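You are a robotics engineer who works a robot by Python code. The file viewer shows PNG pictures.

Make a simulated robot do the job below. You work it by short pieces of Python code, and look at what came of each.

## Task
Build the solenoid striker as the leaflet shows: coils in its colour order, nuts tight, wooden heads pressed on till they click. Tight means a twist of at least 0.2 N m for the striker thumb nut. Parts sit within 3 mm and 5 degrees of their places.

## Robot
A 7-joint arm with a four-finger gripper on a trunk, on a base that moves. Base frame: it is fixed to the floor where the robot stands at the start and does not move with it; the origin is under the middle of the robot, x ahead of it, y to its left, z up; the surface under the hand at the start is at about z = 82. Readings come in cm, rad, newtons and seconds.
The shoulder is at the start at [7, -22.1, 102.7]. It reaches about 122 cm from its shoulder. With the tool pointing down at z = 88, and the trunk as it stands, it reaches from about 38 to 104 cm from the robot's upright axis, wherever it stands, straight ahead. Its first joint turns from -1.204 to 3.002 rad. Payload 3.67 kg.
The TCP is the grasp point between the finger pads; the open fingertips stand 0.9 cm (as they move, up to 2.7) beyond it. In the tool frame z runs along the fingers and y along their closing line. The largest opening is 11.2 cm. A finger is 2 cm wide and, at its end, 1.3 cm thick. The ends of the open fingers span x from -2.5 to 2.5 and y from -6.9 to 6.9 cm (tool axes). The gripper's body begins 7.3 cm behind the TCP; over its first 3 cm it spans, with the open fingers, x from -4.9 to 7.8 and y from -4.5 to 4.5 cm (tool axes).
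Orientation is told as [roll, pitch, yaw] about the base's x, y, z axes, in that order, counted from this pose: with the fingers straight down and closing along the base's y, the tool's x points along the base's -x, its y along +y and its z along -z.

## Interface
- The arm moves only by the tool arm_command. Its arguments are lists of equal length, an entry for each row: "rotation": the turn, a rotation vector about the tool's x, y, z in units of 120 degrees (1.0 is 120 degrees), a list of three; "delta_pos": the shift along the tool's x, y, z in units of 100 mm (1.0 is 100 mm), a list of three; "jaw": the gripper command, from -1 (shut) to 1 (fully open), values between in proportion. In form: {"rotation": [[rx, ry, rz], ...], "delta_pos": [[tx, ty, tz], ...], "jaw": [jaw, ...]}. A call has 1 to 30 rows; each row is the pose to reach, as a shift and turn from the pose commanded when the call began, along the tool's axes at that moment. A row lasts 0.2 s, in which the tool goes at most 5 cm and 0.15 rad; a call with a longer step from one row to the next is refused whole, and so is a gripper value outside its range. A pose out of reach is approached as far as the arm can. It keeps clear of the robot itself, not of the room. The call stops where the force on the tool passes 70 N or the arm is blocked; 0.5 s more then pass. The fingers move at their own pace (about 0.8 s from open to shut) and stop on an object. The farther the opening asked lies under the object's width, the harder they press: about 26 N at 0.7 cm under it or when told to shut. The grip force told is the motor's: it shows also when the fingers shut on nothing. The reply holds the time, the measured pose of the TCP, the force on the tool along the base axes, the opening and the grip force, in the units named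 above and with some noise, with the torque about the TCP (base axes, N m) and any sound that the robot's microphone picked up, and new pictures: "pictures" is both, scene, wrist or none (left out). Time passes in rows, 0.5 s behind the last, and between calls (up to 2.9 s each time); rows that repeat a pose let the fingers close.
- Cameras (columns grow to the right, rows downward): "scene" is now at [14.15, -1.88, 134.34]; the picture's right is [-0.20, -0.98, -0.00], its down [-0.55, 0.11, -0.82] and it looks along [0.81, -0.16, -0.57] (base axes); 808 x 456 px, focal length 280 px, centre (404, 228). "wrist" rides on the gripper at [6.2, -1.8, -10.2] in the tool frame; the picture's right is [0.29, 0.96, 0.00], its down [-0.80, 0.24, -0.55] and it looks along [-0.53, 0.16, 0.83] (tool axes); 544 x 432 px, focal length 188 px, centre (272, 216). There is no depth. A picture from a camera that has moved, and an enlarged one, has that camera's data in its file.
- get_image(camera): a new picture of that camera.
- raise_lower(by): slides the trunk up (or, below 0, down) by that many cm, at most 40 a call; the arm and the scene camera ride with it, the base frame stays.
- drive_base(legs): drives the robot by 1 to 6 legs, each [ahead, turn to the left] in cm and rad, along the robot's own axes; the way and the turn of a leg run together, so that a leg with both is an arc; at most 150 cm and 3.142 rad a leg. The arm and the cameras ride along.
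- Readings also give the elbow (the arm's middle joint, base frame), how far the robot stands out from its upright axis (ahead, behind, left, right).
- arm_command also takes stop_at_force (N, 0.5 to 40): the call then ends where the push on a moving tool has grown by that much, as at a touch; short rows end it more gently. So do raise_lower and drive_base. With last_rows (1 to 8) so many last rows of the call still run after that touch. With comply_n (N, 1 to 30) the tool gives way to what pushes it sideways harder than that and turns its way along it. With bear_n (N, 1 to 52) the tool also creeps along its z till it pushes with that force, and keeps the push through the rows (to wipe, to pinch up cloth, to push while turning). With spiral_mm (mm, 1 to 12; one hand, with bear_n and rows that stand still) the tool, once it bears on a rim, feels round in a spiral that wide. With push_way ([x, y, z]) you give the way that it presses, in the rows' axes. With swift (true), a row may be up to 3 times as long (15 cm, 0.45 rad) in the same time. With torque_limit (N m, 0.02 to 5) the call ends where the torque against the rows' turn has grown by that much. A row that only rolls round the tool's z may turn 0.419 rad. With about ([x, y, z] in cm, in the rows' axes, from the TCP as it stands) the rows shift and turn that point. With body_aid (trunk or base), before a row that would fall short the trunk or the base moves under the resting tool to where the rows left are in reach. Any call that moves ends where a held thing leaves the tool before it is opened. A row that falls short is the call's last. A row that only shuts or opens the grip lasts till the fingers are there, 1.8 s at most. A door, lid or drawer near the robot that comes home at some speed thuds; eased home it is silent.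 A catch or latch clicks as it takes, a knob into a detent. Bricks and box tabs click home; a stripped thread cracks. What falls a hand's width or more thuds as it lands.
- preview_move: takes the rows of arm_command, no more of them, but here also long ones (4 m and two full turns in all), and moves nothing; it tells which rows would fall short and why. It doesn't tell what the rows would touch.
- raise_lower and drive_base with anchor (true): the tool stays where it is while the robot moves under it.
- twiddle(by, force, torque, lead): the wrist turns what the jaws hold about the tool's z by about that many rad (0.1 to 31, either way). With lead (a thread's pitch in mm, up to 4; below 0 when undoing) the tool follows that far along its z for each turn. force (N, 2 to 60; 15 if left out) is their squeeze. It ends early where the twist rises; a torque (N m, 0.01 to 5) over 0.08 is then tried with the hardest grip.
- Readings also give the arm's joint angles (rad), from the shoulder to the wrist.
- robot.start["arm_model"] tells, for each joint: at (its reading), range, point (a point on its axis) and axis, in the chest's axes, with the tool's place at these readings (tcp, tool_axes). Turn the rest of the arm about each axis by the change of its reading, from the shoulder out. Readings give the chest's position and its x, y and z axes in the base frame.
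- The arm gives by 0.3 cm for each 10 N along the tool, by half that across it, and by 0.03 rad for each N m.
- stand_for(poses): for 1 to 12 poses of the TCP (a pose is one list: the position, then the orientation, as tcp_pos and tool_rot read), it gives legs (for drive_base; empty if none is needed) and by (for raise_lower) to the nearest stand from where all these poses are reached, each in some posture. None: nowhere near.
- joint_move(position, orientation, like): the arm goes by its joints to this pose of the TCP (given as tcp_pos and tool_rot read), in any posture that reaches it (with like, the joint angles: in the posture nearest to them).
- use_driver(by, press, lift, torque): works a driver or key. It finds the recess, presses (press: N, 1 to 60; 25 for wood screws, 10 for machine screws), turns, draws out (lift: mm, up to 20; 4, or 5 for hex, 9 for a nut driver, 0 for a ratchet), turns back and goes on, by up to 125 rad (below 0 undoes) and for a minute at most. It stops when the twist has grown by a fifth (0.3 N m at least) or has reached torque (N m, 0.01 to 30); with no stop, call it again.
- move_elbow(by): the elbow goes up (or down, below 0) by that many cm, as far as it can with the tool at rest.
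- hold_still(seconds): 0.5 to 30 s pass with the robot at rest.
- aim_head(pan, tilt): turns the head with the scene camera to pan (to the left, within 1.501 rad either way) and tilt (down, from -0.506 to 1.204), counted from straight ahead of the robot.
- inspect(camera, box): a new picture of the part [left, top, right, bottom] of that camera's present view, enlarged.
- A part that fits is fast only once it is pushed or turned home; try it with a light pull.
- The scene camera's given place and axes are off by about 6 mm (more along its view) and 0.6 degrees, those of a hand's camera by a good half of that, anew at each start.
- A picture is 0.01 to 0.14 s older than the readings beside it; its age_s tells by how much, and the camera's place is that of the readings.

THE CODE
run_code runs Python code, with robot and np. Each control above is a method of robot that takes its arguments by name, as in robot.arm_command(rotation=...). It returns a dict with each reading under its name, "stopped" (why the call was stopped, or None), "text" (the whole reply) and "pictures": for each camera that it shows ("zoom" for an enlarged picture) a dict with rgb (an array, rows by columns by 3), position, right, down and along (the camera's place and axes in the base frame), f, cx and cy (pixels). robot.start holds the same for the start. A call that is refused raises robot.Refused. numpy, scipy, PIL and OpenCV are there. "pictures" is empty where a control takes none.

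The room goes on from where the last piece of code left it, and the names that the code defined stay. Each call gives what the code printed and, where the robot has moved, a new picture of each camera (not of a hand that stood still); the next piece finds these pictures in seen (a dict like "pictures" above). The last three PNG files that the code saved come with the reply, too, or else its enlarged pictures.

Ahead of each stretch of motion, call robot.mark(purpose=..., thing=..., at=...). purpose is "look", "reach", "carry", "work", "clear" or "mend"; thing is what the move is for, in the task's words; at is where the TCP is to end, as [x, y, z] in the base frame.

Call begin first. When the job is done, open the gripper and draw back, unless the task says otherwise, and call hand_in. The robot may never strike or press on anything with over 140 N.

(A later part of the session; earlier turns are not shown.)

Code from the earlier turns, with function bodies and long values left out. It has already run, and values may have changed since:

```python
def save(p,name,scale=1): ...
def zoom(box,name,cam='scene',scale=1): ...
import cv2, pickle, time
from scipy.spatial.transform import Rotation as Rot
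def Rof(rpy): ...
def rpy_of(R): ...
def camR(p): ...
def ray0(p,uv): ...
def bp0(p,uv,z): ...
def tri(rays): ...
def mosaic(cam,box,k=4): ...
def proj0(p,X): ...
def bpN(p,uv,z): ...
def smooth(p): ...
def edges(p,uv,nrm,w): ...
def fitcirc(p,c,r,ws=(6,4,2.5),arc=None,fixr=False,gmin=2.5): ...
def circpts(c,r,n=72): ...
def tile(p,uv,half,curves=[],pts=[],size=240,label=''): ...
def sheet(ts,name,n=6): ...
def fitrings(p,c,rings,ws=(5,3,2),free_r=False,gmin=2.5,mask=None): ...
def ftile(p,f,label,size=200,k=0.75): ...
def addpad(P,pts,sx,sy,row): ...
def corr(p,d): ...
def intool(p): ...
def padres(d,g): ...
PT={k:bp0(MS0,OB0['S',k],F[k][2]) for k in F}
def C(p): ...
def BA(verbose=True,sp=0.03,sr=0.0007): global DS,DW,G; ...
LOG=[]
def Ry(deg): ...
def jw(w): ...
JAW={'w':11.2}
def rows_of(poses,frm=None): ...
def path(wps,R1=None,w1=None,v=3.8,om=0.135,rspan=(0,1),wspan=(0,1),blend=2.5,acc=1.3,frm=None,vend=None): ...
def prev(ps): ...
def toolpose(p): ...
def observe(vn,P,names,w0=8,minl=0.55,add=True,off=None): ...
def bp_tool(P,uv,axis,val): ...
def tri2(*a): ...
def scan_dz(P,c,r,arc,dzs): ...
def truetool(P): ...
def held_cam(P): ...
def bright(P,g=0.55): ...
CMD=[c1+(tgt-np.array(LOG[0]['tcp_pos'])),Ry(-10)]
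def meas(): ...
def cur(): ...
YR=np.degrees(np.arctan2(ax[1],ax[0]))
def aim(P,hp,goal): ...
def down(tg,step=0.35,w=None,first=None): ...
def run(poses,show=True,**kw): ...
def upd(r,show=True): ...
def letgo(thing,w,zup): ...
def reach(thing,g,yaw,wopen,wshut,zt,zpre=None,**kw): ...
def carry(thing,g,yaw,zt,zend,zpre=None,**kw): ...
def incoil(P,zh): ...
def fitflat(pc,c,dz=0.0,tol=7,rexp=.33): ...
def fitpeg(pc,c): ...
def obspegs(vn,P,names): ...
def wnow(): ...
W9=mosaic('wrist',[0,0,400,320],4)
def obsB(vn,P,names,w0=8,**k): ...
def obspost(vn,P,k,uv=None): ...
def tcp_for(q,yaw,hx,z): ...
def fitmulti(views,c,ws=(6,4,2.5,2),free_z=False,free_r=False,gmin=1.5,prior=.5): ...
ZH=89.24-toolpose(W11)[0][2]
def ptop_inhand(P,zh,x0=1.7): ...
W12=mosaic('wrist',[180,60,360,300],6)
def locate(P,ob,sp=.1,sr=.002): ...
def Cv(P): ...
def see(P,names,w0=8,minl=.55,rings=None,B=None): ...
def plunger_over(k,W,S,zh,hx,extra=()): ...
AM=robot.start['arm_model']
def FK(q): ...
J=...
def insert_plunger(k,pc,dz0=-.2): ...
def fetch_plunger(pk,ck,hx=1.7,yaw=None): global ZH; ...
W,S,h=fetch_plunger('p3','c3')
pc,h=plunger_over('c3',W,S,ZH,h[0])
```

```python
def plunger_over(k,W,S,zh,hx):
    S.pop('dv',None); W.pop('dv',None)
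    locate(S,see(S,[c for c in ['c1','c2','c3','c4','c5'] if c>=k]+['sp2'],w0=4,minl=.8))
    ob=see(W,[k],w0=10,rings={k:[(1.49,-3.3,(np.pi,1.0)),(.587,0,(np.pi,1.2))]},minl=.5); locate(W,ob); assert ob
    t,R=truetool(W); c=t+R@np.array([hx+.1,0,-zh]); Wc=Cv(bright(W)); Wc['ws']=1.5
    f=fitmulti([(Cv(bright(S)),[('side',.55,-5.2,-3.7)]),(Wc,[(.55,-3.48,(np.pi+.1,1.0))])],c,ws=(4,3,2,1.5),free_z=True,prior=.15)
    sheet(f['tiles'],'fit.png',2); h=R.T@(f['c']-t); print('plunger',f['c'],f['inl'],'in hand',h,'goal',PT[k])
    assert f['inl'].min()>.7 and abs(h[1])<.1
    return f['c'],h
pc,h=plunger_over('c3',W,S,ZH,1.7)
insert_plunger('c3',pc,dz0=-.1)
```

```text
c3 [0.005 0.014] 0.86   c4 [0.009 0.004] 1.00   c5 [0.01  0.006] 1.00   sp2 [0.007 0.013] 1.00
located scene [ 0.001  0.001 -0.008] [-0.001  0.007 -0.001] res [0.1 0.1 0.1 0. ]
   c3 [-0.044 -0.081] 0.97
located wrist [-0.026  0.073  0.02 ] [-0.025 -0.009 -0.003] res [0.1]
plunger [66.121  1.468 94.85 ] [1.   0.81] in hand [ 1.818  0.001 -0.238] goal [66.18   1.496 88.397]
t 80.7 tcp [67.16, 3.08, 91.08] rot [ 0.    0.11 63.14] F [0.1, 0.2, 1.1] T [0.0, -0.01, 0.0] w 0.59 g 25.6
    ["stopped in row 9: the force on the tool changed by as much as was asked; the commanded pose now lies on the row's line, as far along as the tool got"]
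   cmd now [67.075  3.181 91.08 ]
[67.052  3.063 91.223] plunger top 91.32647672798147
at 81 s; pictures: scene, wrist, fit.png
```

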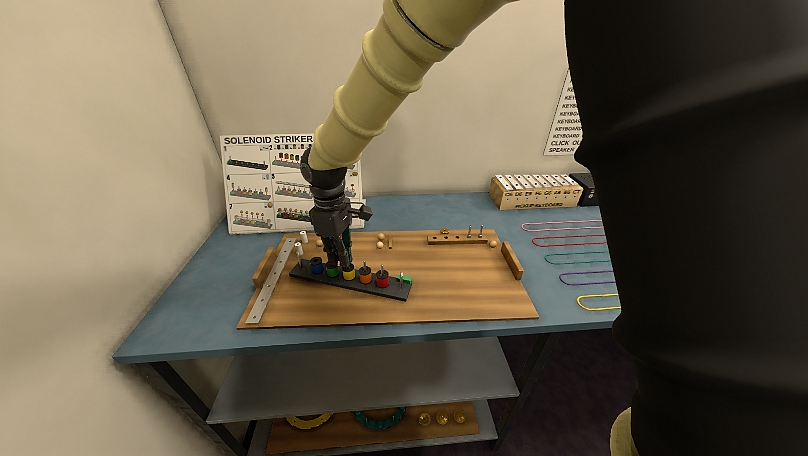

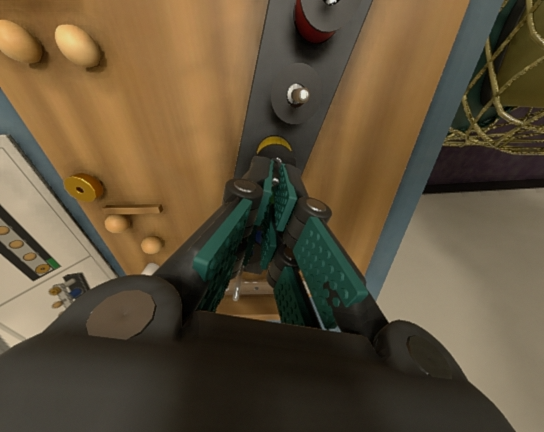

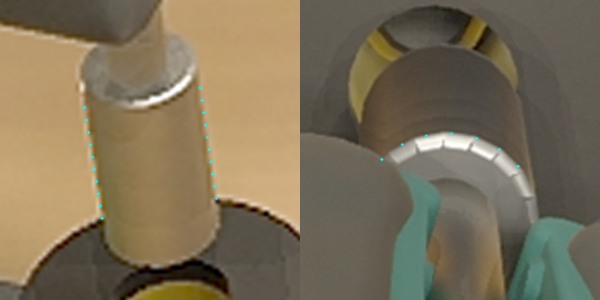

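```python
W,S,h=fetch_plunger('p4','c4')
pc,h=plunger_over('c4',W,S,ZH,h[0])
insert_plunger('c4',pc,dz0=-.1)
```

```text
t 85.2 tcp [76.89, -32.63, 88.85] rot [ 0.    0.23 63.14] F [0.4, -0.8, 0.6] T [0.02, 0.0, 0.03] w 0.6 g 24.7
in hand [ 1.472  0.073 -0.173]
t 89.1 tcp [68.8, 6.84, 94.36] rot [ 0.    0.23 63.14] F [-0.4, 0.2, -0.9] T [0.03, 0.01, 0.01] w 0.6 g 24.7
[-0.209 -0.056  0.104]
   c4 [ 0.016 -0.026] 0.91   c5 [ 0.012 -0.023] 1.00   sp2 [-0.002 -0.021] 1.00
located scene [-0.012  0.014 -0.009] [-0.003 -0.005  0.024] res [0.1 0.  0.1]
   c4 [-0.032 -0.025] 0.77
located wrist [-0.024  0.024  0.007] [-0.01  -0.009 -0.003] res [0.]
plunger [67.994  5.478 94.439] [1.  0.5] in hand [ 1.509  0.01  -0.009] goal [68.145  5.435 88.397]
Traceback (most recent call last):
  File "code50", line 3, in <module>
    pc,h=plunger_over('c4',W,S,ZH,h[0])
         ~~~~~~~~~~~~^^^^^^^^^^^^^^^^^^
  File "code49", line 9, in plunger_over
    assert f['inl'].min()>.7 and abs(h[1])<.1
           ^^^^^^^^^^^^^^^^^^^^^^^^^^^^^^^^^^
AssertionError
at 89 s; pictures: scene, wrist, w.png, s.png, fit.png
```

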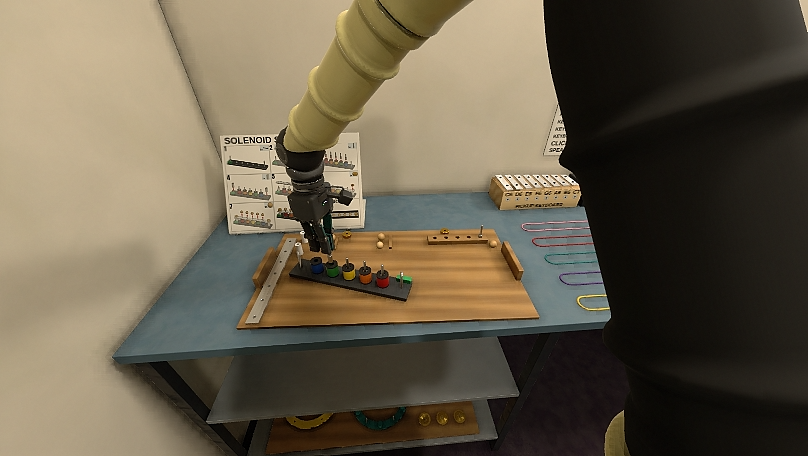

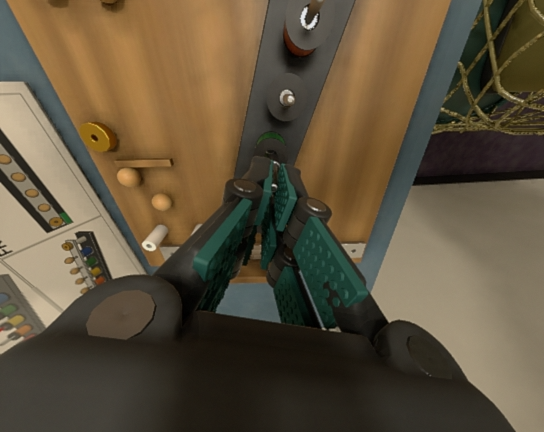

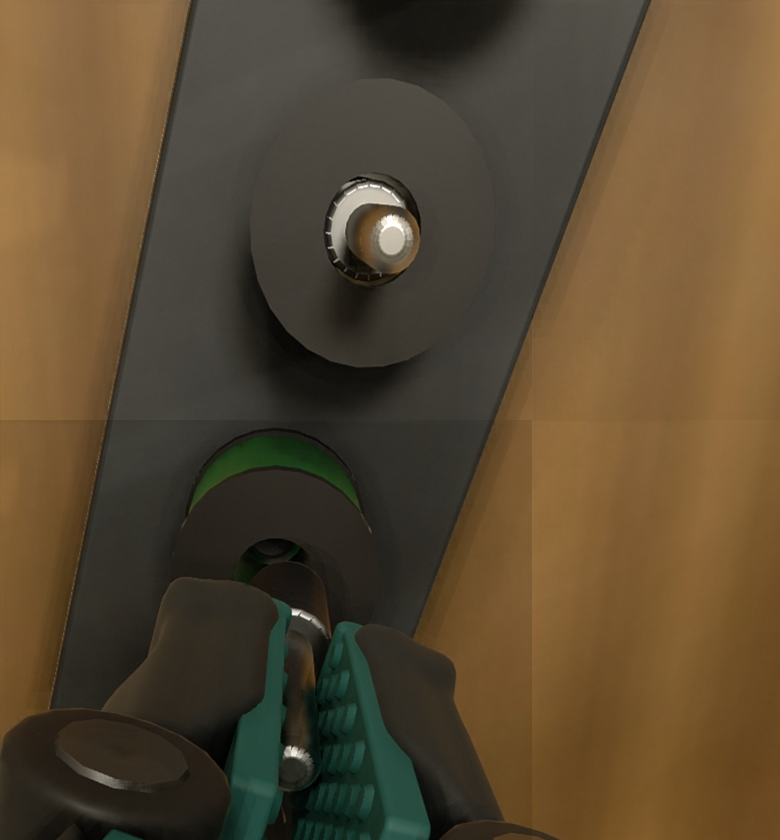

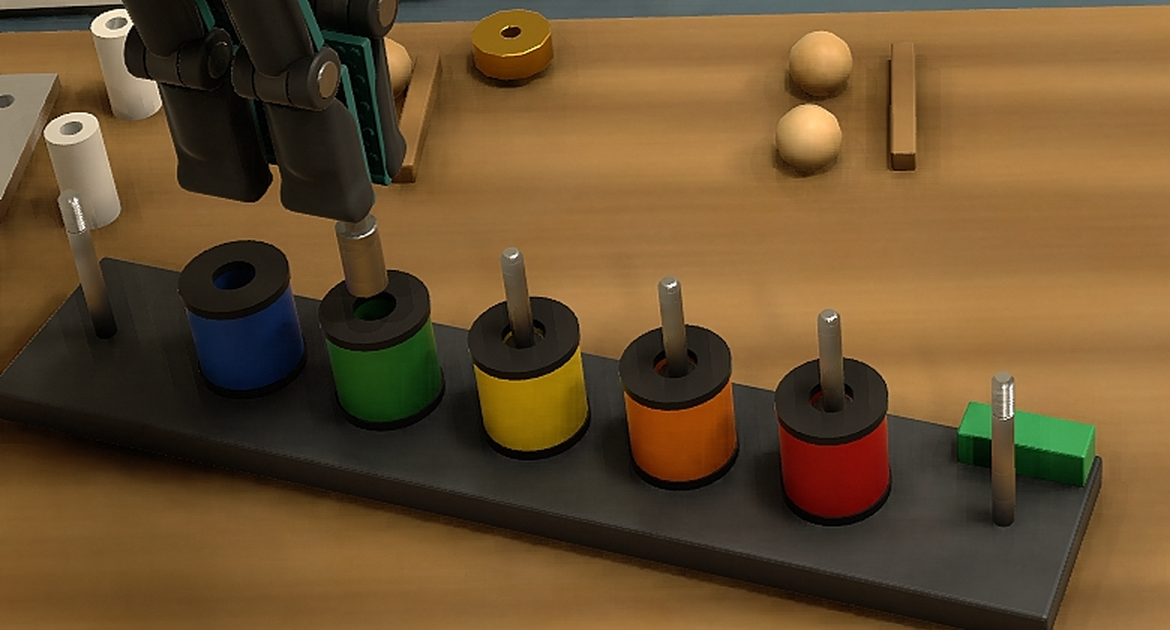

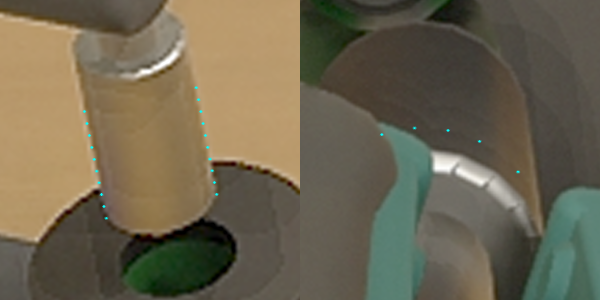

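```python
def plunger_over(k,W,S,zh,hx):
    S.pop('dv',None); W.pop('dv',None)
    locate(S,see(S,[c for c in ['c1','c2','c3','c4','c5'] if c>=k]+['sp2','nut1'],w0=4,minl=.85))
    ob=see(W,[k],w0=10,rings={k:[(1.49,-3.3,(np.pi,1.0)),(.587,0,(np.pi,1.2))]},minl=.5); locate(W,ob); assert ob
    t,R=truetool(W); c=t+R@np.array([hx+.05,0,-zh]); Sc=Cv(bright(S))
    f=fitmulti([(Sc,[('side',.55,-5.2,-3.9)])],c,ws=(6,4,2,1.5)); d=f['c']-Sc['position']; d[2]=0
    c=f['c']-d*((R.T@(f['c']-t))[1]/(R.T@d)[1]); h=R.T@(c-t); Wc=Cv(bright(W)); cu=proj0(Wc,circpts(c-[0,0,5.3],.55,24))
    sheet(f['tiles']+[tile(Wc,cu.mean(0),80,[cu,proj0(Wc,circpts(PT[k],.59,12))],size=300)],'fit.png',2); print('plunger',c,f['inl'],'in hand',h,'goal',PT[k])
    assert f['inl'].min()>.7
    return c,h
pc,h=plunger_over('c4',W,S,ZH,h[0])
insert_plunger('c4',pc,dz0=-.1)
```

```text
c4 [ 0.016 -0.026] 0.91   c5 [ 0.012 -0.023] 1.00   sp2 [-0.002 -0.021] 1.00   nut1 [-0.019 -0.009] 0.98
located scene [-0.02   0.024 -0.036] [0.015 0.007 0.006] res [0.1 0.1 0.  0.2]
   c4 [-0.032 -0.025] 0.77
located wrist [-0.024  0.024  0.007] [-0.01  -0.009 -0.003] res [0.]
plunger [68.011  5.49  94.613] [0.98] in hand [ 1.492  0.    -0.183] goal [68.145  5.435 88.397]
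t 90.5 tcp [69.06, 6.53, 93.73] rot [ 0.    0.23 63.14] F [0.9, -0.3, 0.9] T [-0.06, -0.01, 0.01] w 0.6 g 24.7
    ["stopped in row 5: the force on the tool changed by as much as was asked; the commanded pose now lies on the row's line, as far along as the tool got"]
   cmd now [68.996  6.801 93.73 ]
[68.939  6.714 93.628] plunger top 93.81100509641614
at 91 s; pictures: scene, wrist, fit.png
```

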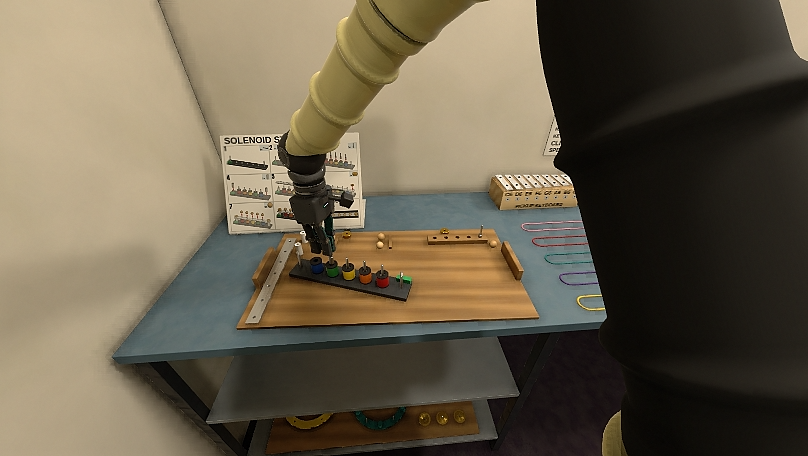

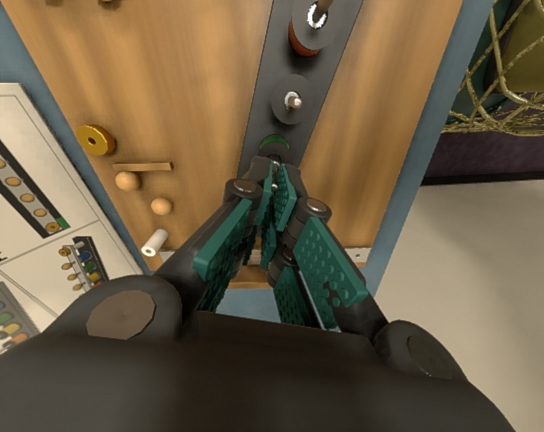

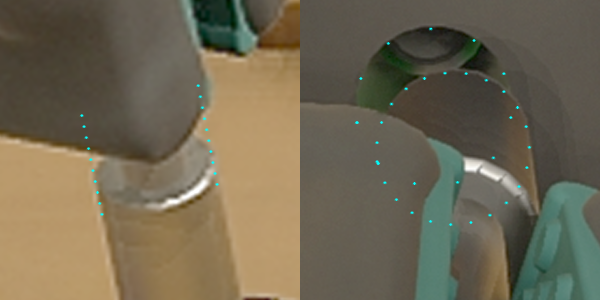

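```python
print(truetool(W)[0])
W2_=mosaic('wrist',[225,60,355,200],6); S2_=mosaic('scene',[290,230,420,300],6); print('now',toolpose(W2_)[0])
pc,h=plunger_over('c4',W2_,S2_,ZH,h[0]-.05); print(truetool(W2_)[0])
uv=proj0(Cv(S2_),PT['c4'])[0]; uw=proj0(Cv(W2_),PT['c4'])[0]
sheet([tile(bright(S2_),uv,60,[proj0(Cv(S2_),circpts(PT['c4'],.59,30))],size=600),tile(bright(W2_),uw,120,[proj0(Cv(W2_),circpts(PT['c4'],.59,30))],size=600)],'s.png',2)
```

```text
[68.683  6.821 94.43 ]
now [68.939  6.714 93.628]
   c4 [0.024 0.006] 0.95   c5 [0.026 0.009] 1.00   sp2 [0.022 0.02 ] 0.98   nut1 [0.018 0.007] 0.96
located scene [-0.007  0.017  0.001] [0.001 0.012 0.006] res [0.  0.1 0.1 0.1]
   c4 [-0.053  0.063] 0.89
located wrist [-0.057 -0.044 -0.011] [ 0.016 -0.018 -0.005] res [0.1]
plunger [68.307  5.305 93.795] [0.78] in hand [ 1.516 -0.    -0.183] goal [68.145  5.435 88.397]
[68.991  6.658 93.611]
at 91 s; pictures: fit.png, s.png
```

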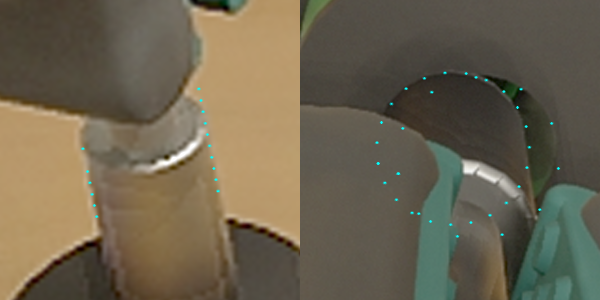

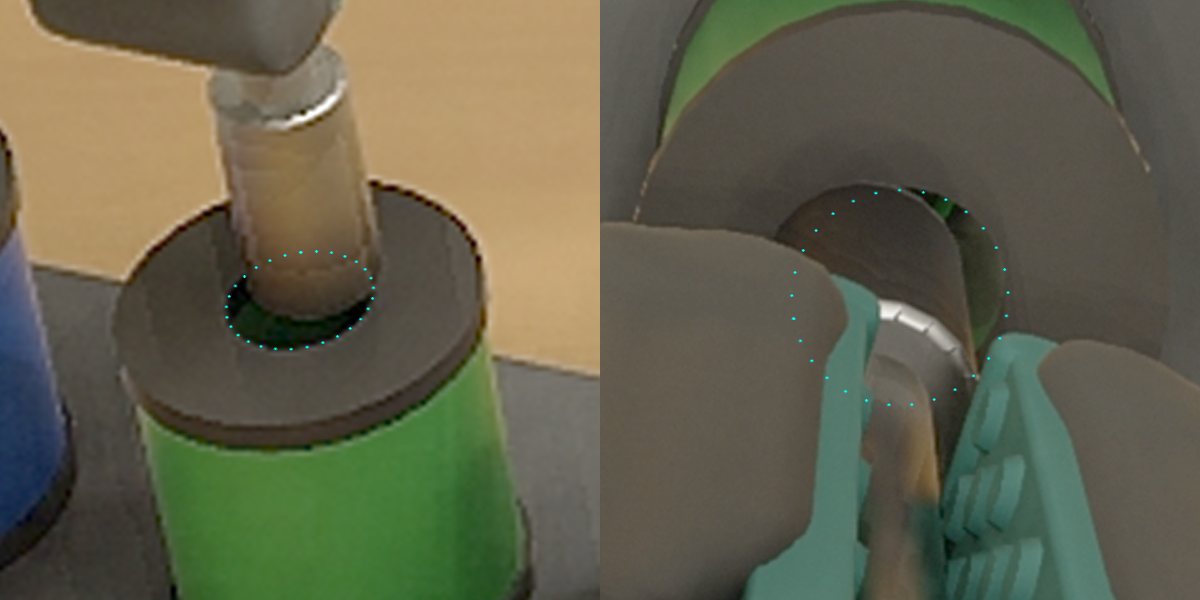

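```python
robot.mark(purpose='mend',thing='plunger',at=[68.85,6.8,91.2])
insert_plunger('c4',pc,dz0=0.05)
```

```text
t 93.0 tcp [68.83, 6.81, 91.09] rot [ 0.    0.23 63.14] F [1.0, -0.3, 1.5] T [0.0, 0.01, 0.01] w 0.6 g 24.5
    ["stopped in row 9: the force on the tool changed by as much as was asked; the commanded pose now lies on the row's line, as far along as the tool got"]
   cmd now [68.833  6.931 91.09 ]
[68.725  6.742 90.977] plunger top 91.16011671532601
at 93 s; pictures: scene, wrist
```

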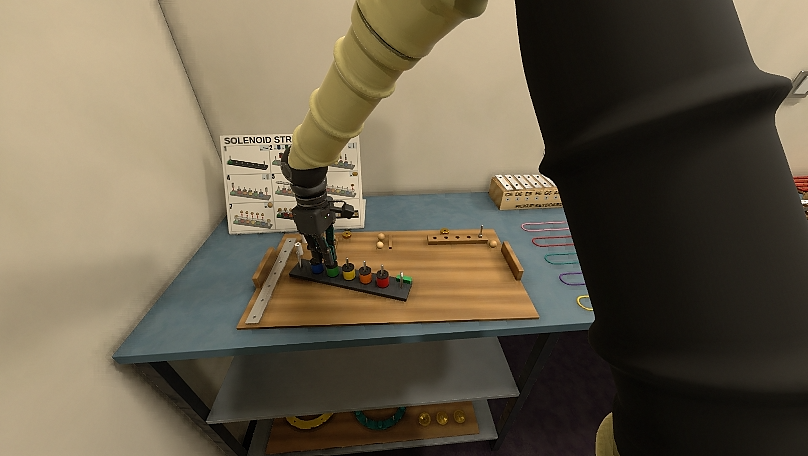

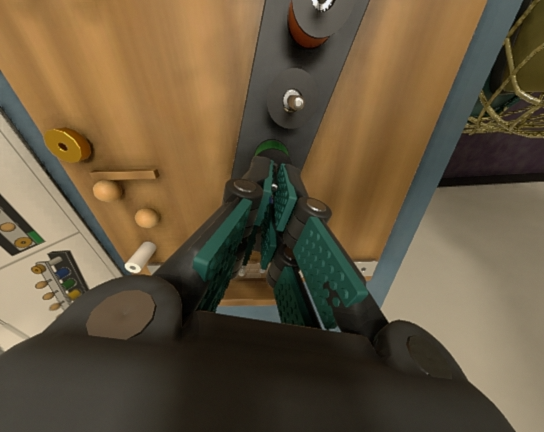

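```python
W,S,h=fetch_plunger('p5','c5',hx=1.3)
pc,h=plunger_over('c5',W,S,ZH,h[0])
t,R=truetool(W); print('err',t-CMD[0],'post in tool',R.T@(PT['postB']-t))
```

```text
t 97.8 tcp [76.11, -36.09, 88.99] rot [ 0.06  0.23 63.14] F [0.4, -0.8, -0.4] T [0.01, -0.02, -0.01] w 0.61 g 24.4
in hand [ 1.114 -0.121 -0.107]
t 101.9 tcp [70.68, 10.4, 94.45] rot [ 0.    0.11 63.14] F [1.2, -0.5, 0.4] T [0.03, 0.0, 0.03] w 0.61 g 24.6
[-0.025  0.016  0.178]
   c5 [ 0.011 -0.003] 0.91   sp2 [-0.111 -0.059] 0.50   nut1 [ 0.006 -0.008] 0.96
located scene [ 0.001  0.004 -0.   ] [ 0.001 -0.005 -0.007] res [0. 0.]
   c5 [-0.074  0.02 ] 0.97
located wrist [-0.069 -0.006 -0.001] [ 0.002 -0.022 -0.006] res [0.1]
plunger [70.214  9.264 94.676] [1.] in hand [ 1.228 -0.    -0.117] goal [70.164  9.262 88.397]
err [ 0.046 -0.002  0.175] post in tool [-3.454  0.051  4.266]
at 102 s; pictures: scene, wrist, w.png, s.png, fit.png
```

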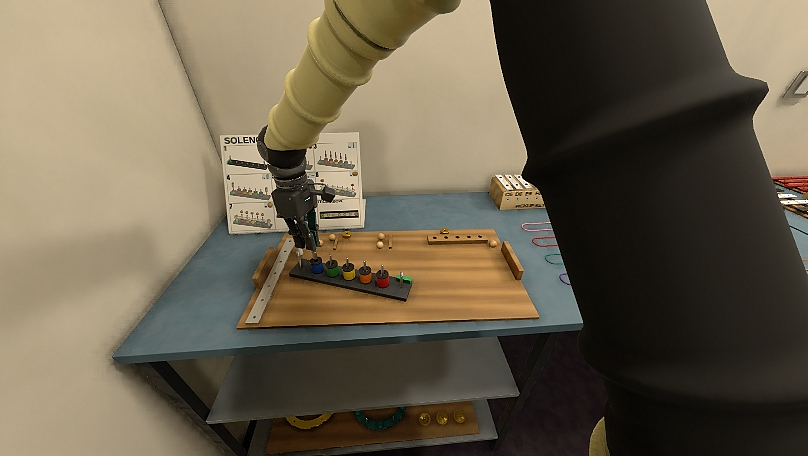

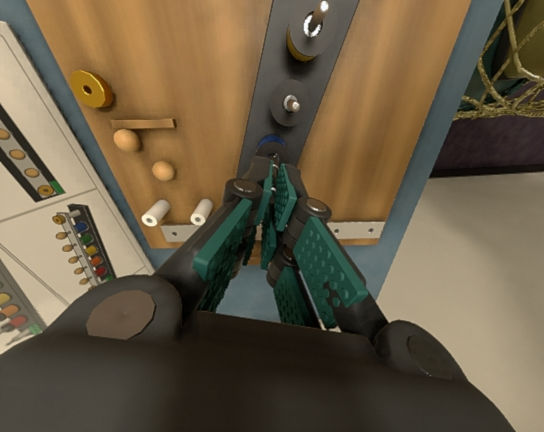

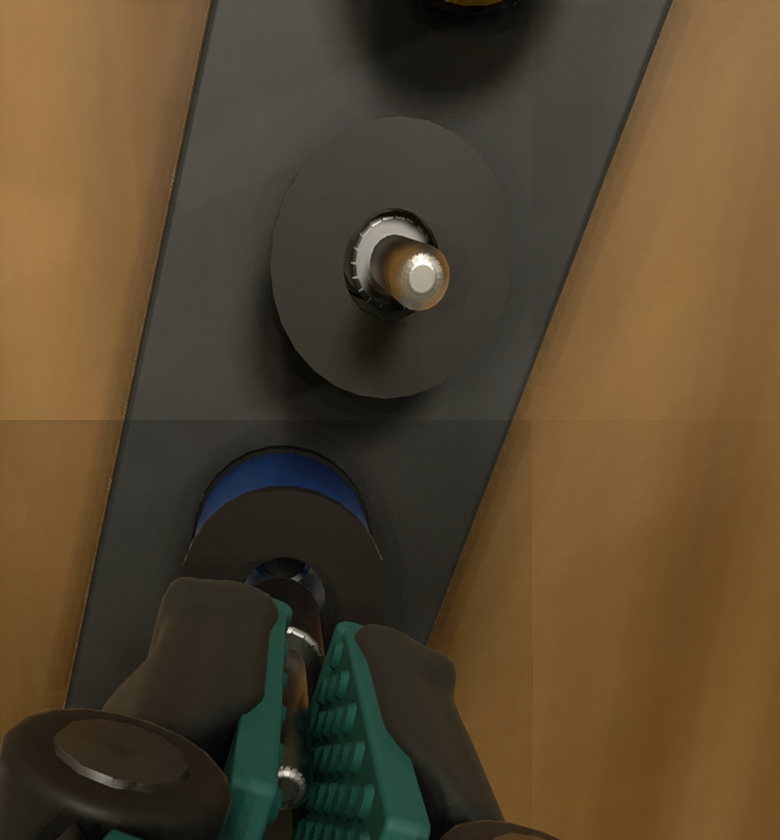

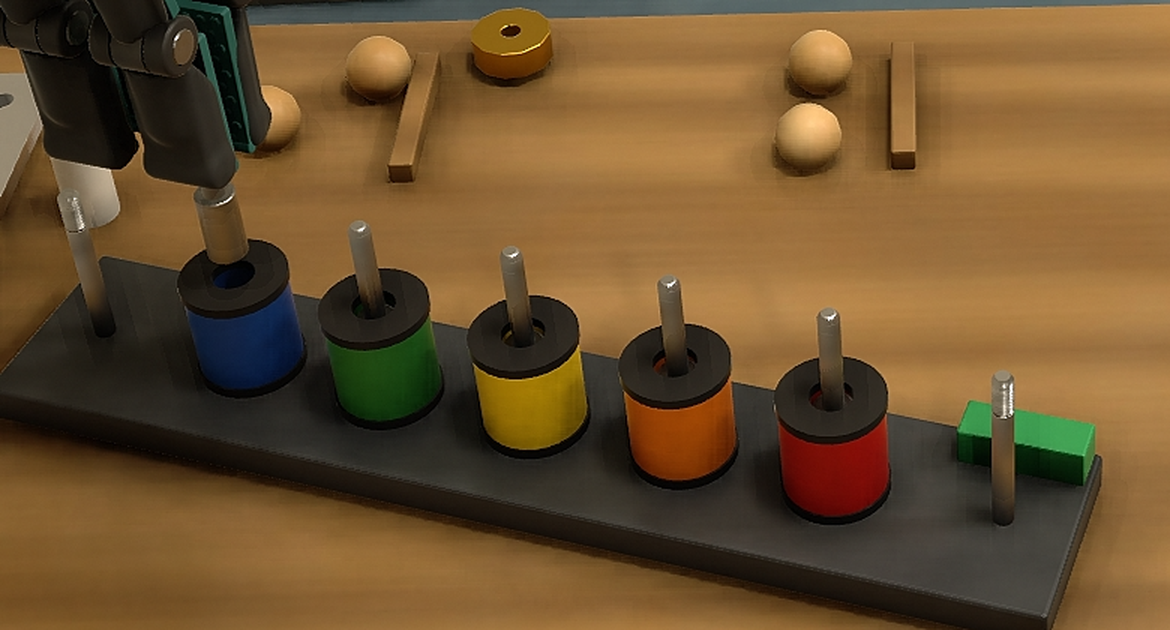

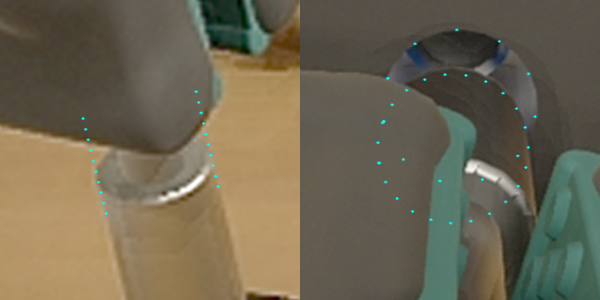

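```python
EM=np.array([-0.01,-0.09,0])
def drift(W,rho=.4):
    e=truetool(W)[0]-CMD[0]; d=(1-rho)*(EM-e); d[2]=0; print('err',e,'expected drift',d); return d
insert_plunger('c5',pc+drift(W),dz0=-.1)
```

```text
err [ 0.046 -0.002  0.175] expected drift [-0.034 -0.053  0.   ]
t 104.4 tcp [70.68, 10.47, 91.06] rot [-0.11  0.11 63.14] F [0.5, 0.5, 1.3] T [-0.03, 0.01, 0.02] w 0.61 g 24.9
    ["stopped in row 9: the force on the tool changed by as much as was asked; the commanded pose now lies on the row's line, as far along as the tool got"]
   cmd now [70.702 10.414 91.06 ]
[70.581 10.44  91.172] plunger top 91.28945372086648
at 104 s; pictures: scene, wrist
```

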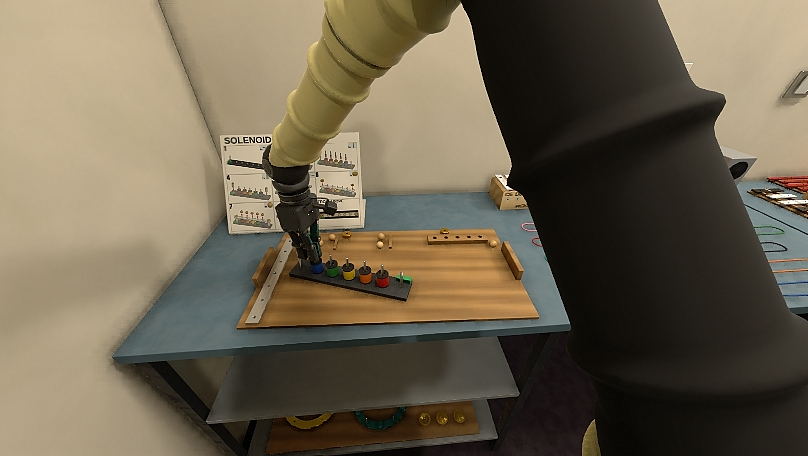

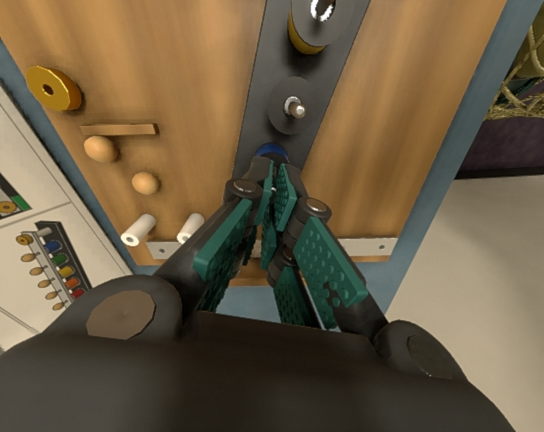

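```python
letgo('plunger',2.0,94.5)
g=PT['sp2']; print(g,PT['sp1']); r=reach('spacer',[g[0],g[1]+.05,87.6],YR,3.2,0.3,94.8,zpre=94)
W=mosaic('wrist',[225,140,316,212],6); save(W,'w.png',1.5); t,R=toolpose(W); ZH=g[2]-t[2]; print(t,ZH)
```

```text
[85.015 13.974 87.118] [79.603 14.822 87.118]
t 107.7 tcp [85.19, 13.91, 87.68] rot [ 0.    0.11 63.14] F [-0.6, 1.1, -0.2] T [0.0, 0.01, -0.02] w 1.09 g 17.7
[85.117 13.87  87.561] -0.4421940769138928
at 108 s; pictures: scene, wrist, w.png
```

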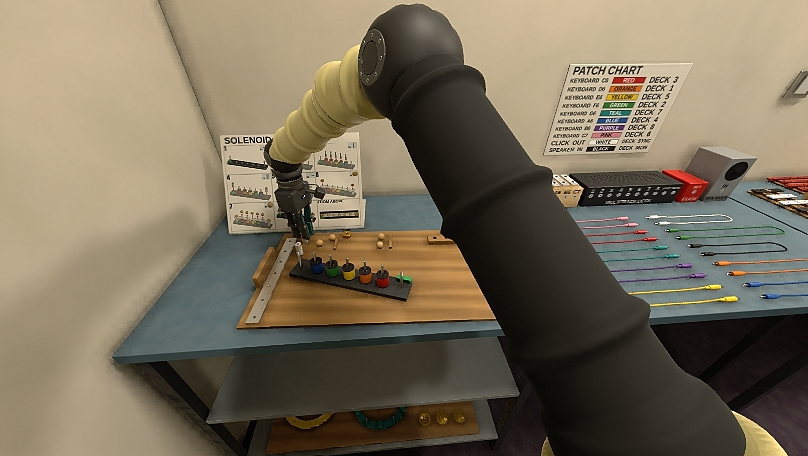

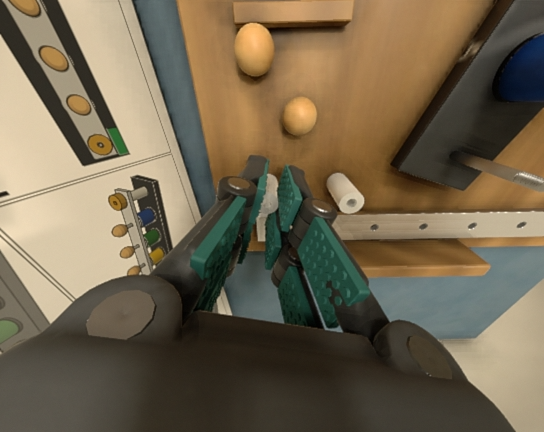

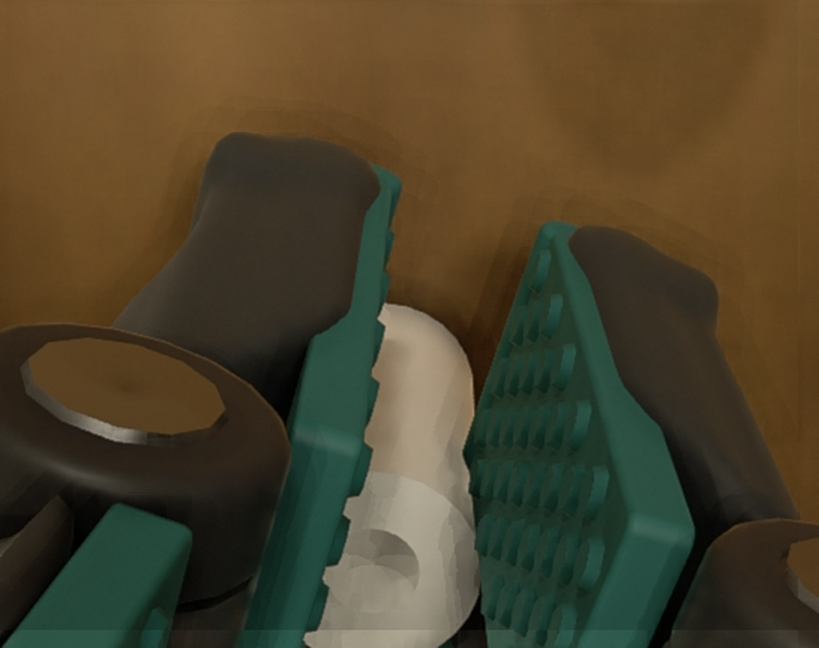

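```python
p=PT['postA']; r=carry('spacer',[p[0],p[1]+.09,94.25-ZH],YR,96.5,88.9,zpre=97.5)
W=mosaic('wrist',[190,90,370,300],6); S=mosaic('scene',[330,232,460,305],6); save(W,'w.png'); save(S,'s.png',1.5); print(toolpose(W)[0]-CMD[0])
```

```text
t 111.2 tcp [60.18, -10.64, 94.65] rot [ 0.    0.11 63.14] F [-0.2, 0.4, 0.1] T [-0.08, 0.0, -0.02] w 1.09 g 16.6
[-0.009 -0.045  0.006]
at 111 s; pictures: scene, wrist, w.png, s.png
```

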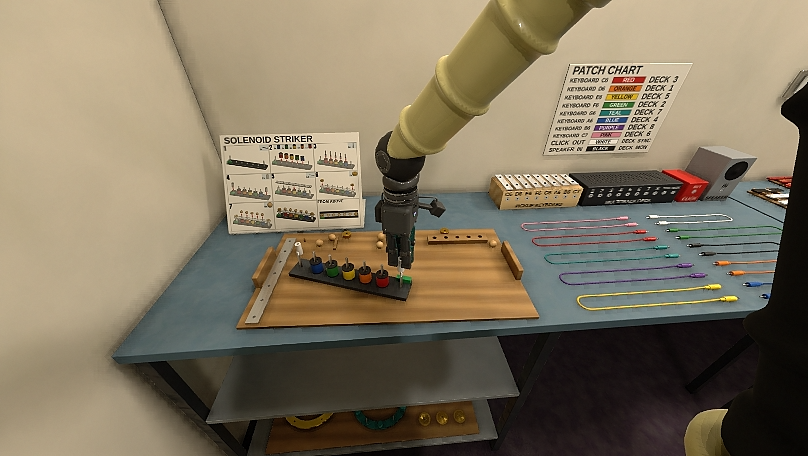

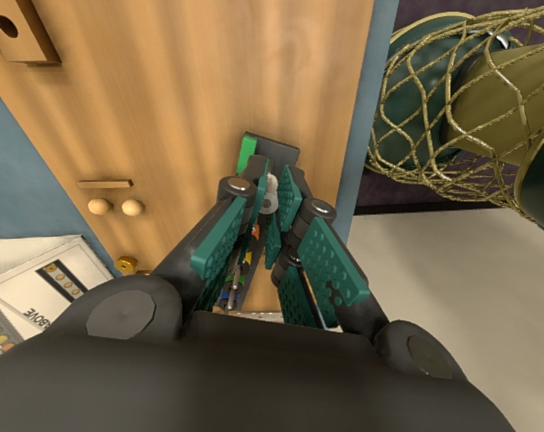

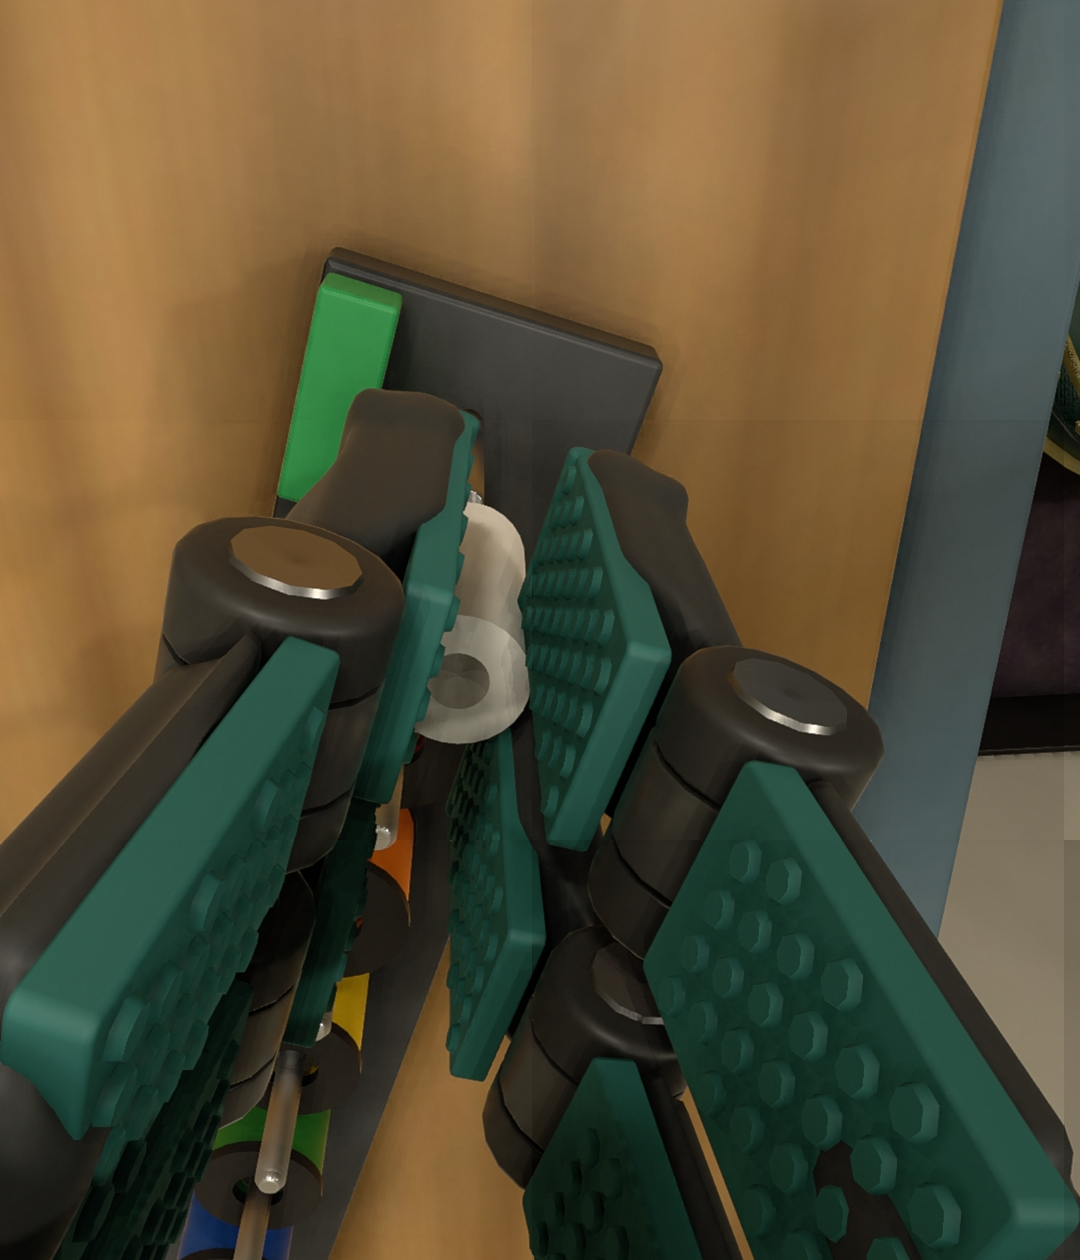

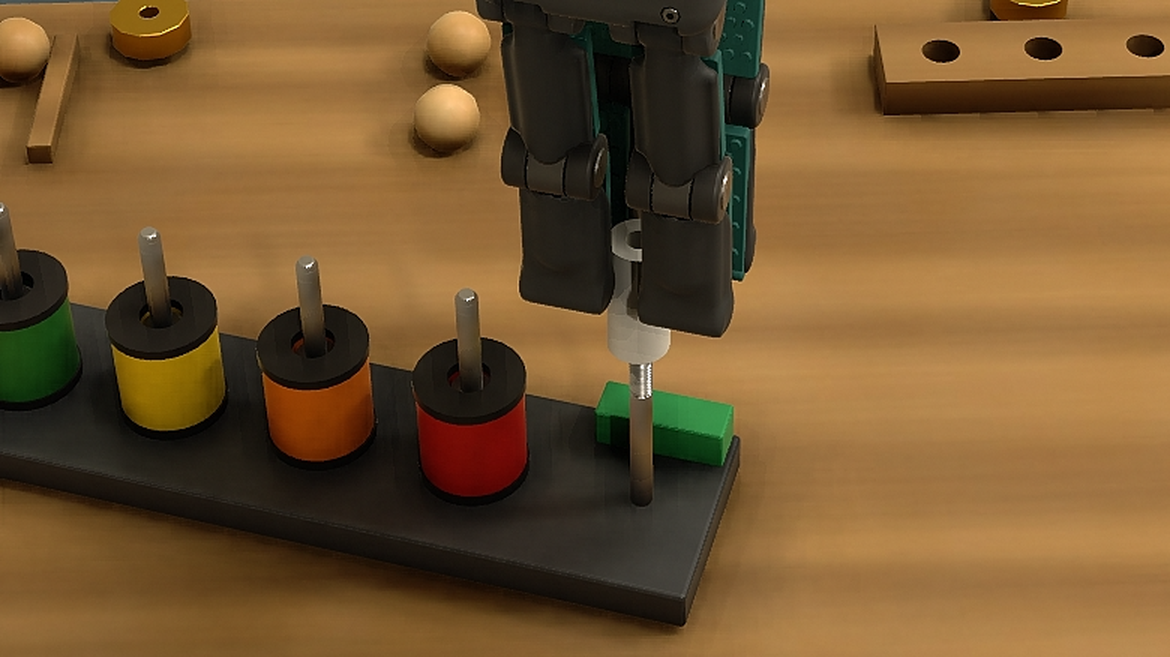

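```python
def ortho(pc,X,half,res):
    g=np.arange(-half,half+1e-6,res); xx,yy=np.meshgrid(g,g); Q=np.c_[xx.ravel()+X[0],yy.ravel()+X[1],np.full(xx.size,X[2])]
    uv=(proj0(pc,Q)-.5).astype(np.float32).reshape(len(g),len(g),2)
    return cv2.remap(pc['rgb'],uv[...,0],uv[...,1],cv2.INTER_CUBIC)
def track(ref,X,P,half=.7,search=.4,res=.01):
    pc=Cv(P); a=np.sqrt(ortho(Cv(ref),X,half,res).astype(np.float32)); b=np.sqrt(ortho(pc,X,half+search,res).astype(np.float32))
    m=cv2.matchTemplate(b,a,cv2.TM_CCOEFF_NORMED); _,sc,_,(i,j)=cv2.minMaxLoc(m); d=np.array([i,j])*res-search
    return proj0(pc,X+np.r_[d,0])[0],sc,d
LM={'bcA':(W12,bp0(Cv(W12),(884,128),85.1)),'tcA':(W9,bp0(Cv(W9),(1076,322),86.42)),'tcB':(W12,bp0(Cv(W12),(509,310),86.42))}
for k,(p_,X) in LM.items(): PT[k]=X
def seeLM(P,names,minsc=.85):
    ob={}
    for k in names:
        uv,sc,d=track(LM[k][0],LM[k][1],P); print('  ',k,d,round(sc,2),end='')
        if sc>minsc: ob[k]=uv
    print(); return ob
def spacer_over(k,W,S,zh,ob):
    S.pop('dv',None); locate(S,see(S,['c1','c2','c3','c4','c5','nut1'],w0=4,minl=.85)); locate(W,ob)
    t,R=truetool(W); c=t+R@np.array([0,0,-zh]); Wc=Cv(W); Wc['ws']=1.5
    f=fitmulti([(Wc,[(.8,0,(-.6,1.0)),(.35,0,(-1.2,1.6))])],c,ws=(5,3,2,1.5)); print('top',R.T@(f['c']-t),f['inl'])
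    g=fitmulti([(Cv(S),[('side',.8,-3.3,-2.5),(.8,-3.4,(np.pi,1.0))]),(Wc,[(.8,-3.4,(np.pi+.7,.7))])],c,ws=(4,3,2,1.5),free_z=True,prior=.2); print('bottom',R.T@(g['c']-t),g['inl'],g['c'],'goal',PT[k])
    sheet(f['tiles']+g['tiles'],'fit.png',3); return g['c']
pc=spacer_over('postA',W,S,ZH,seeLM(W,['bcA','tcA'])); dr=drift(W)
```

```text
bcA [-0.03 -0.17] 0.89   tcA [-0.19 -0.32] 0.78
   c1 [-0.012  0.061] 0.89   c2 [-0.005  0.016] 0.95   c3 [ 0.064 -0.007] 0.93   c4 [0.001 0.01 ] 0.55   nut1 [ 0.018 -0.003] 0.61
located scene [ 0.021 -0.017 -0.038] [ 0.005 -0.015 -0.112] res [0.9 0.2 0.8]
located wrist [-0.007  0.148  0.032] [-0.044 -0.005  0.004] res [0.1]
top [-0.026  0.005  0.442] [0.49]
bottom [0.191 0.115 0.375] [0.88 0.64] [ 60.02  -10.445  94.383] goal [ 60.184 -10.517  90.292]
err [0.025 0.1   0.066] expected drift [-0.021 -0.114  0.   ]
at 111 s; pictures: fit.png
```

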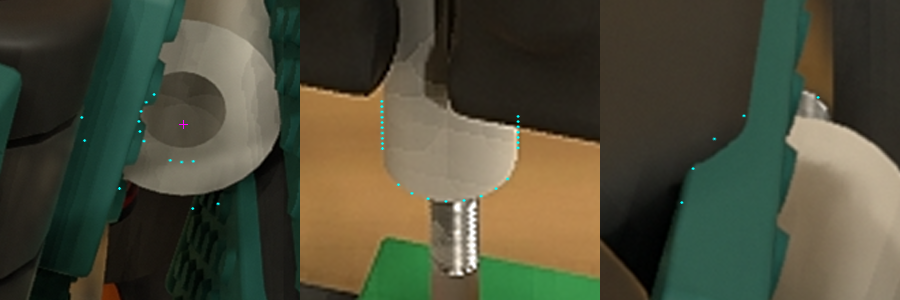

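```python
def spacer_over(k,W,S,zh,refs=('nut1','sp1')):
    S.pop('dv',None); W.pop('dv',None); Sc=Cv(S); Wc=Cv(W); Wc['ws']=1.5
    # the post as each camera sees it
    ps=fitmulti([(Sc,[('side',.3,-4.6,-1.8)])],PT[k],ws=(3,2,1.5),prior=.05); pw=fitmulti([(Wc,[('side',.3,-4.8,-1.6,(-1,))])],PT[k],ws=(8,5,3,2),prior=.05)
    def lat(p,f):
        d=f['c']-p['position']; n=np.array([-d[1],d[0],0])/np.hypot(d[0],d[1]); return n*(n@(f['c']-PT[k]))
    ls,lw=lat(Sc,ps),lat(Wc,pw); print('post seen off by',ls,ps['inl'],lw,pw['inl'])
    S['dv']=np.r_[camR(S).T@-ls,0,0,0]; W['dv']=np.r_[camR(W).T@-lw,0,0,0]; Sc=Cv(S); Wc=Cv(W); Wc['ws']=1.5
    t,R=truetool(W); c=t+R@np.array([0,0,-zh])
    f=fitmulti([(Wc,[(.8,0,(.6,1.0)),(.35,0,(1.2,1.6))])],c,ws=(6,4,2,1.5)); print('top',R.T@(f['c']-t),f['inl'])
    b=fitmulti([(Wc,[(.8,-3.4,(np.pi-.7,.7))])],f['c'],ws=(4,3,2,1.5)); print('bottom',R.T@(b['c']-t),b['inl'])
    g=fitmulti([(Sc,[('side',.8,-3.3,-2.6)]),(Wc,[('side',.8,-3.3,-2.2,(-1,))])],f['c'],ws=(4,3,2,1.5),prior=.5); print('both',R.T@(g['c']-t),g['inl'],g['c'],'goal',PT[k])
    sheet(ps['tiles']+pw['tiles']+f['tiles']+b['tiles']+g['tiles'],'fit.png',3); return g['c']
pc=spacer_over('postA',W,S,ZH); dr=drift(W)
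```

```text
post seen off by [0.003 0.016 0.   ] [1.] [-0.052  0.012  0.   ] [0.45]
top [ 0.094 -0.046  0.442] [0.98]
bottom [0.021 0.003 0.442] [1.]
both [0.012 0.054 0.442] [0.85 0.7 ] [ 60.173 -10.47   94.256] goal [ 60.184 -10.517  90.292]
err [ 0.043 -0.056  0.006] expected drift [-0.032 -0.02   0.   ]
at 111 s; pictures: fit.png
```

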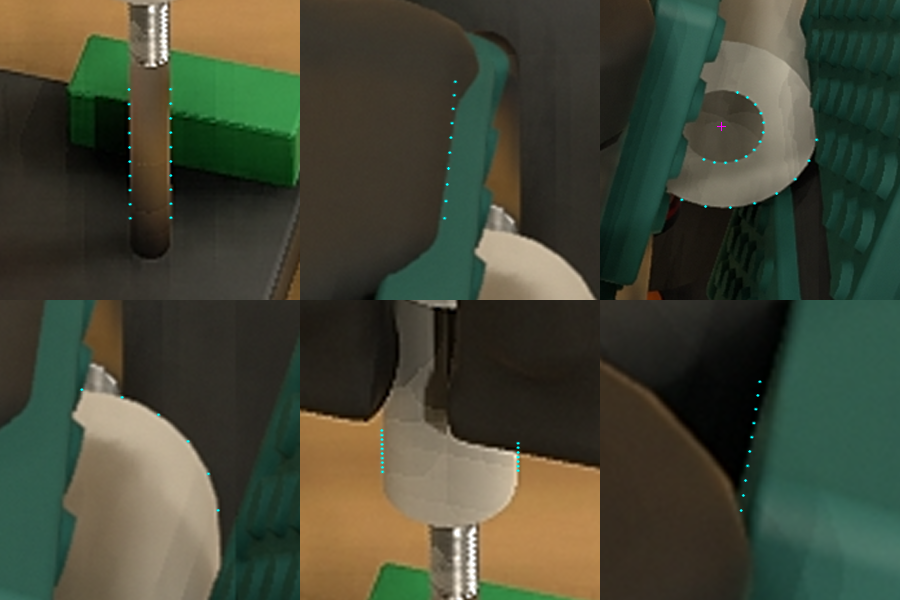

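```python
def spacer_over(k,W,S,zh):
    S.pop('dv',None); W.pop('dv',None); Sc=Cv(S); Wc=Cv(W); Wc['ws']=1.5
    ps=fitmulti([(Sc,[('side',.3,-4.6,-1.8)])],PT[k],ws=(3,2,1.5),prior=.05); pw=fitmulti([(Wc,[('side',.3,-4.6,-1.4,(1,))])],PT[k],ws=(6,4,3,2),prior=.05)
    def lat(p,f):
        d=f['c']-p['position']; n=np.array([-d[1],d[0],0])/np.hypot(d[0],d[1]); return n*(n@(f['c']-PT[k]))
    ls,lw=lat(Sc,ps),lat(Wc,pw); print('post seen off by',ls,ps['inl'],lw,pw['inl'])
    S['dv']=np.r_[camR(S).T@-ls,0,0,0]; W['dv']=np.r_[camR(W).T@-lw,0,0,0]; Sc=Cv(S); Wc=Cv(W); Wc['ws']=1.5
    t,R=truetool(W); c=t+R@np.array([0,0,-zh])
    b=fitmulti([(Wc,[(.8,-3.4,(np.pi-.7,.7))])],c,ws=(5,3,2,1.5)); print('bottom',R.T@(b['c']-t),b['inl'])
    g=fitmulti([(Sc,[('side',.8,-3.3,-2.6)]),(Wc,[('side',.8,-3.3,-2.5,(1,))])],b['c'],ws=(3,2,1.5),prior=.5); print('both',R.T@(g['c']-t),g['inl'],g['c'],'goal',PT[k])
    sheet(ps['tiles']+pw['tiles']+b['tiles']+g['tiles'],'fit.png',5); return g['c']
pc=spacer_over('postA',W,S,ZH); dr=drift(W)
```

```text
post seen off by [0.003 0.016 0.   ] [1.] [ 0.024 -0.006 -0.   ] [0.85]
bottom [0.021 0.003 0.442] [1.]
both [0.001 0.005 0.442] [0.88 0.75] [ 60.146 -10.464  94.256] goal [ 60.184 -10.517  90.292]
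err [-0.034 -0.039  0.006] expected drift [ 0.014 -0.031  0.   ]
at 111 s; pictures: fit.png
```

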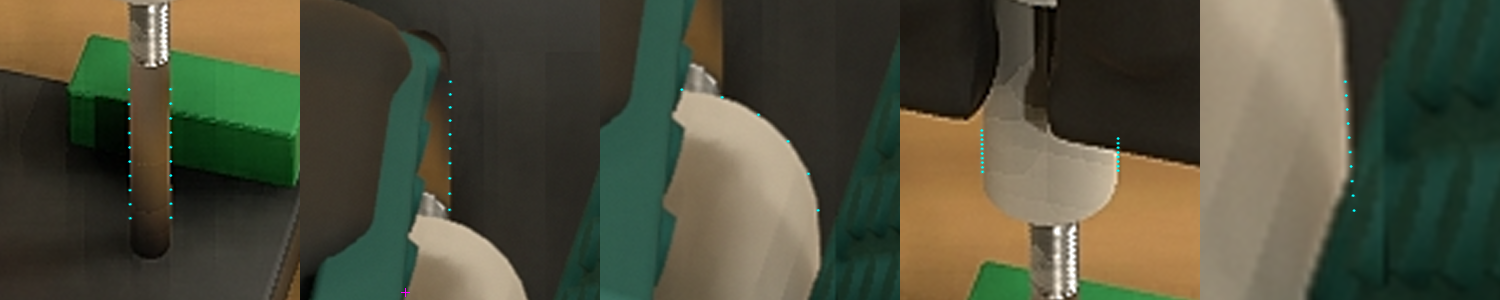

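```python
def lower(goal,pc,ztop,force=5,step=.45,w=None,dz0=-.1):
    d=np.r_[(goal-pc)[:2],ztop-pc[2]]; assert np.linalg.norm(d[:2])<.5
    c,R=cur(); tg=c+d; w=JAW['w'] if w is None else w; n=max(2,int(np.ceil(abs(d[2]-dz0)/step)))
    rows=[(np.r_[tg[:2],z],R,w) for z in np.linspace(c[2]+dz0,tg[2],n+1)]
    r=run(rows,stop_at_force=force); t=toolpose(wnow())[0]; print(t,'part top',t[2]+ZH); return t[2]+ZH
lower(PT['postA'],pc+dr,88.15)
zoom([370,250,430,300],'s.png');
```

```text
t 112.4 tcp [60.25, -10.62, 94.25] rot [ 0.    0.11 63.14] F [0.7, 0.3, 0.5] T [-0.02, 0.01, 0.01] w 1.09 g 16.9
    ["stopped in row 4: the force on the tool changed by as much as was asked; the commanded pose now lies on the row's line, as far along as the tool got"]
   cmd now [ 60.207 -10.45   94.25 ]
[ 60.029 -10.497  94.219] part top 93.7765264520618
at 112 s; pictures: scene, wrist, s.png
```

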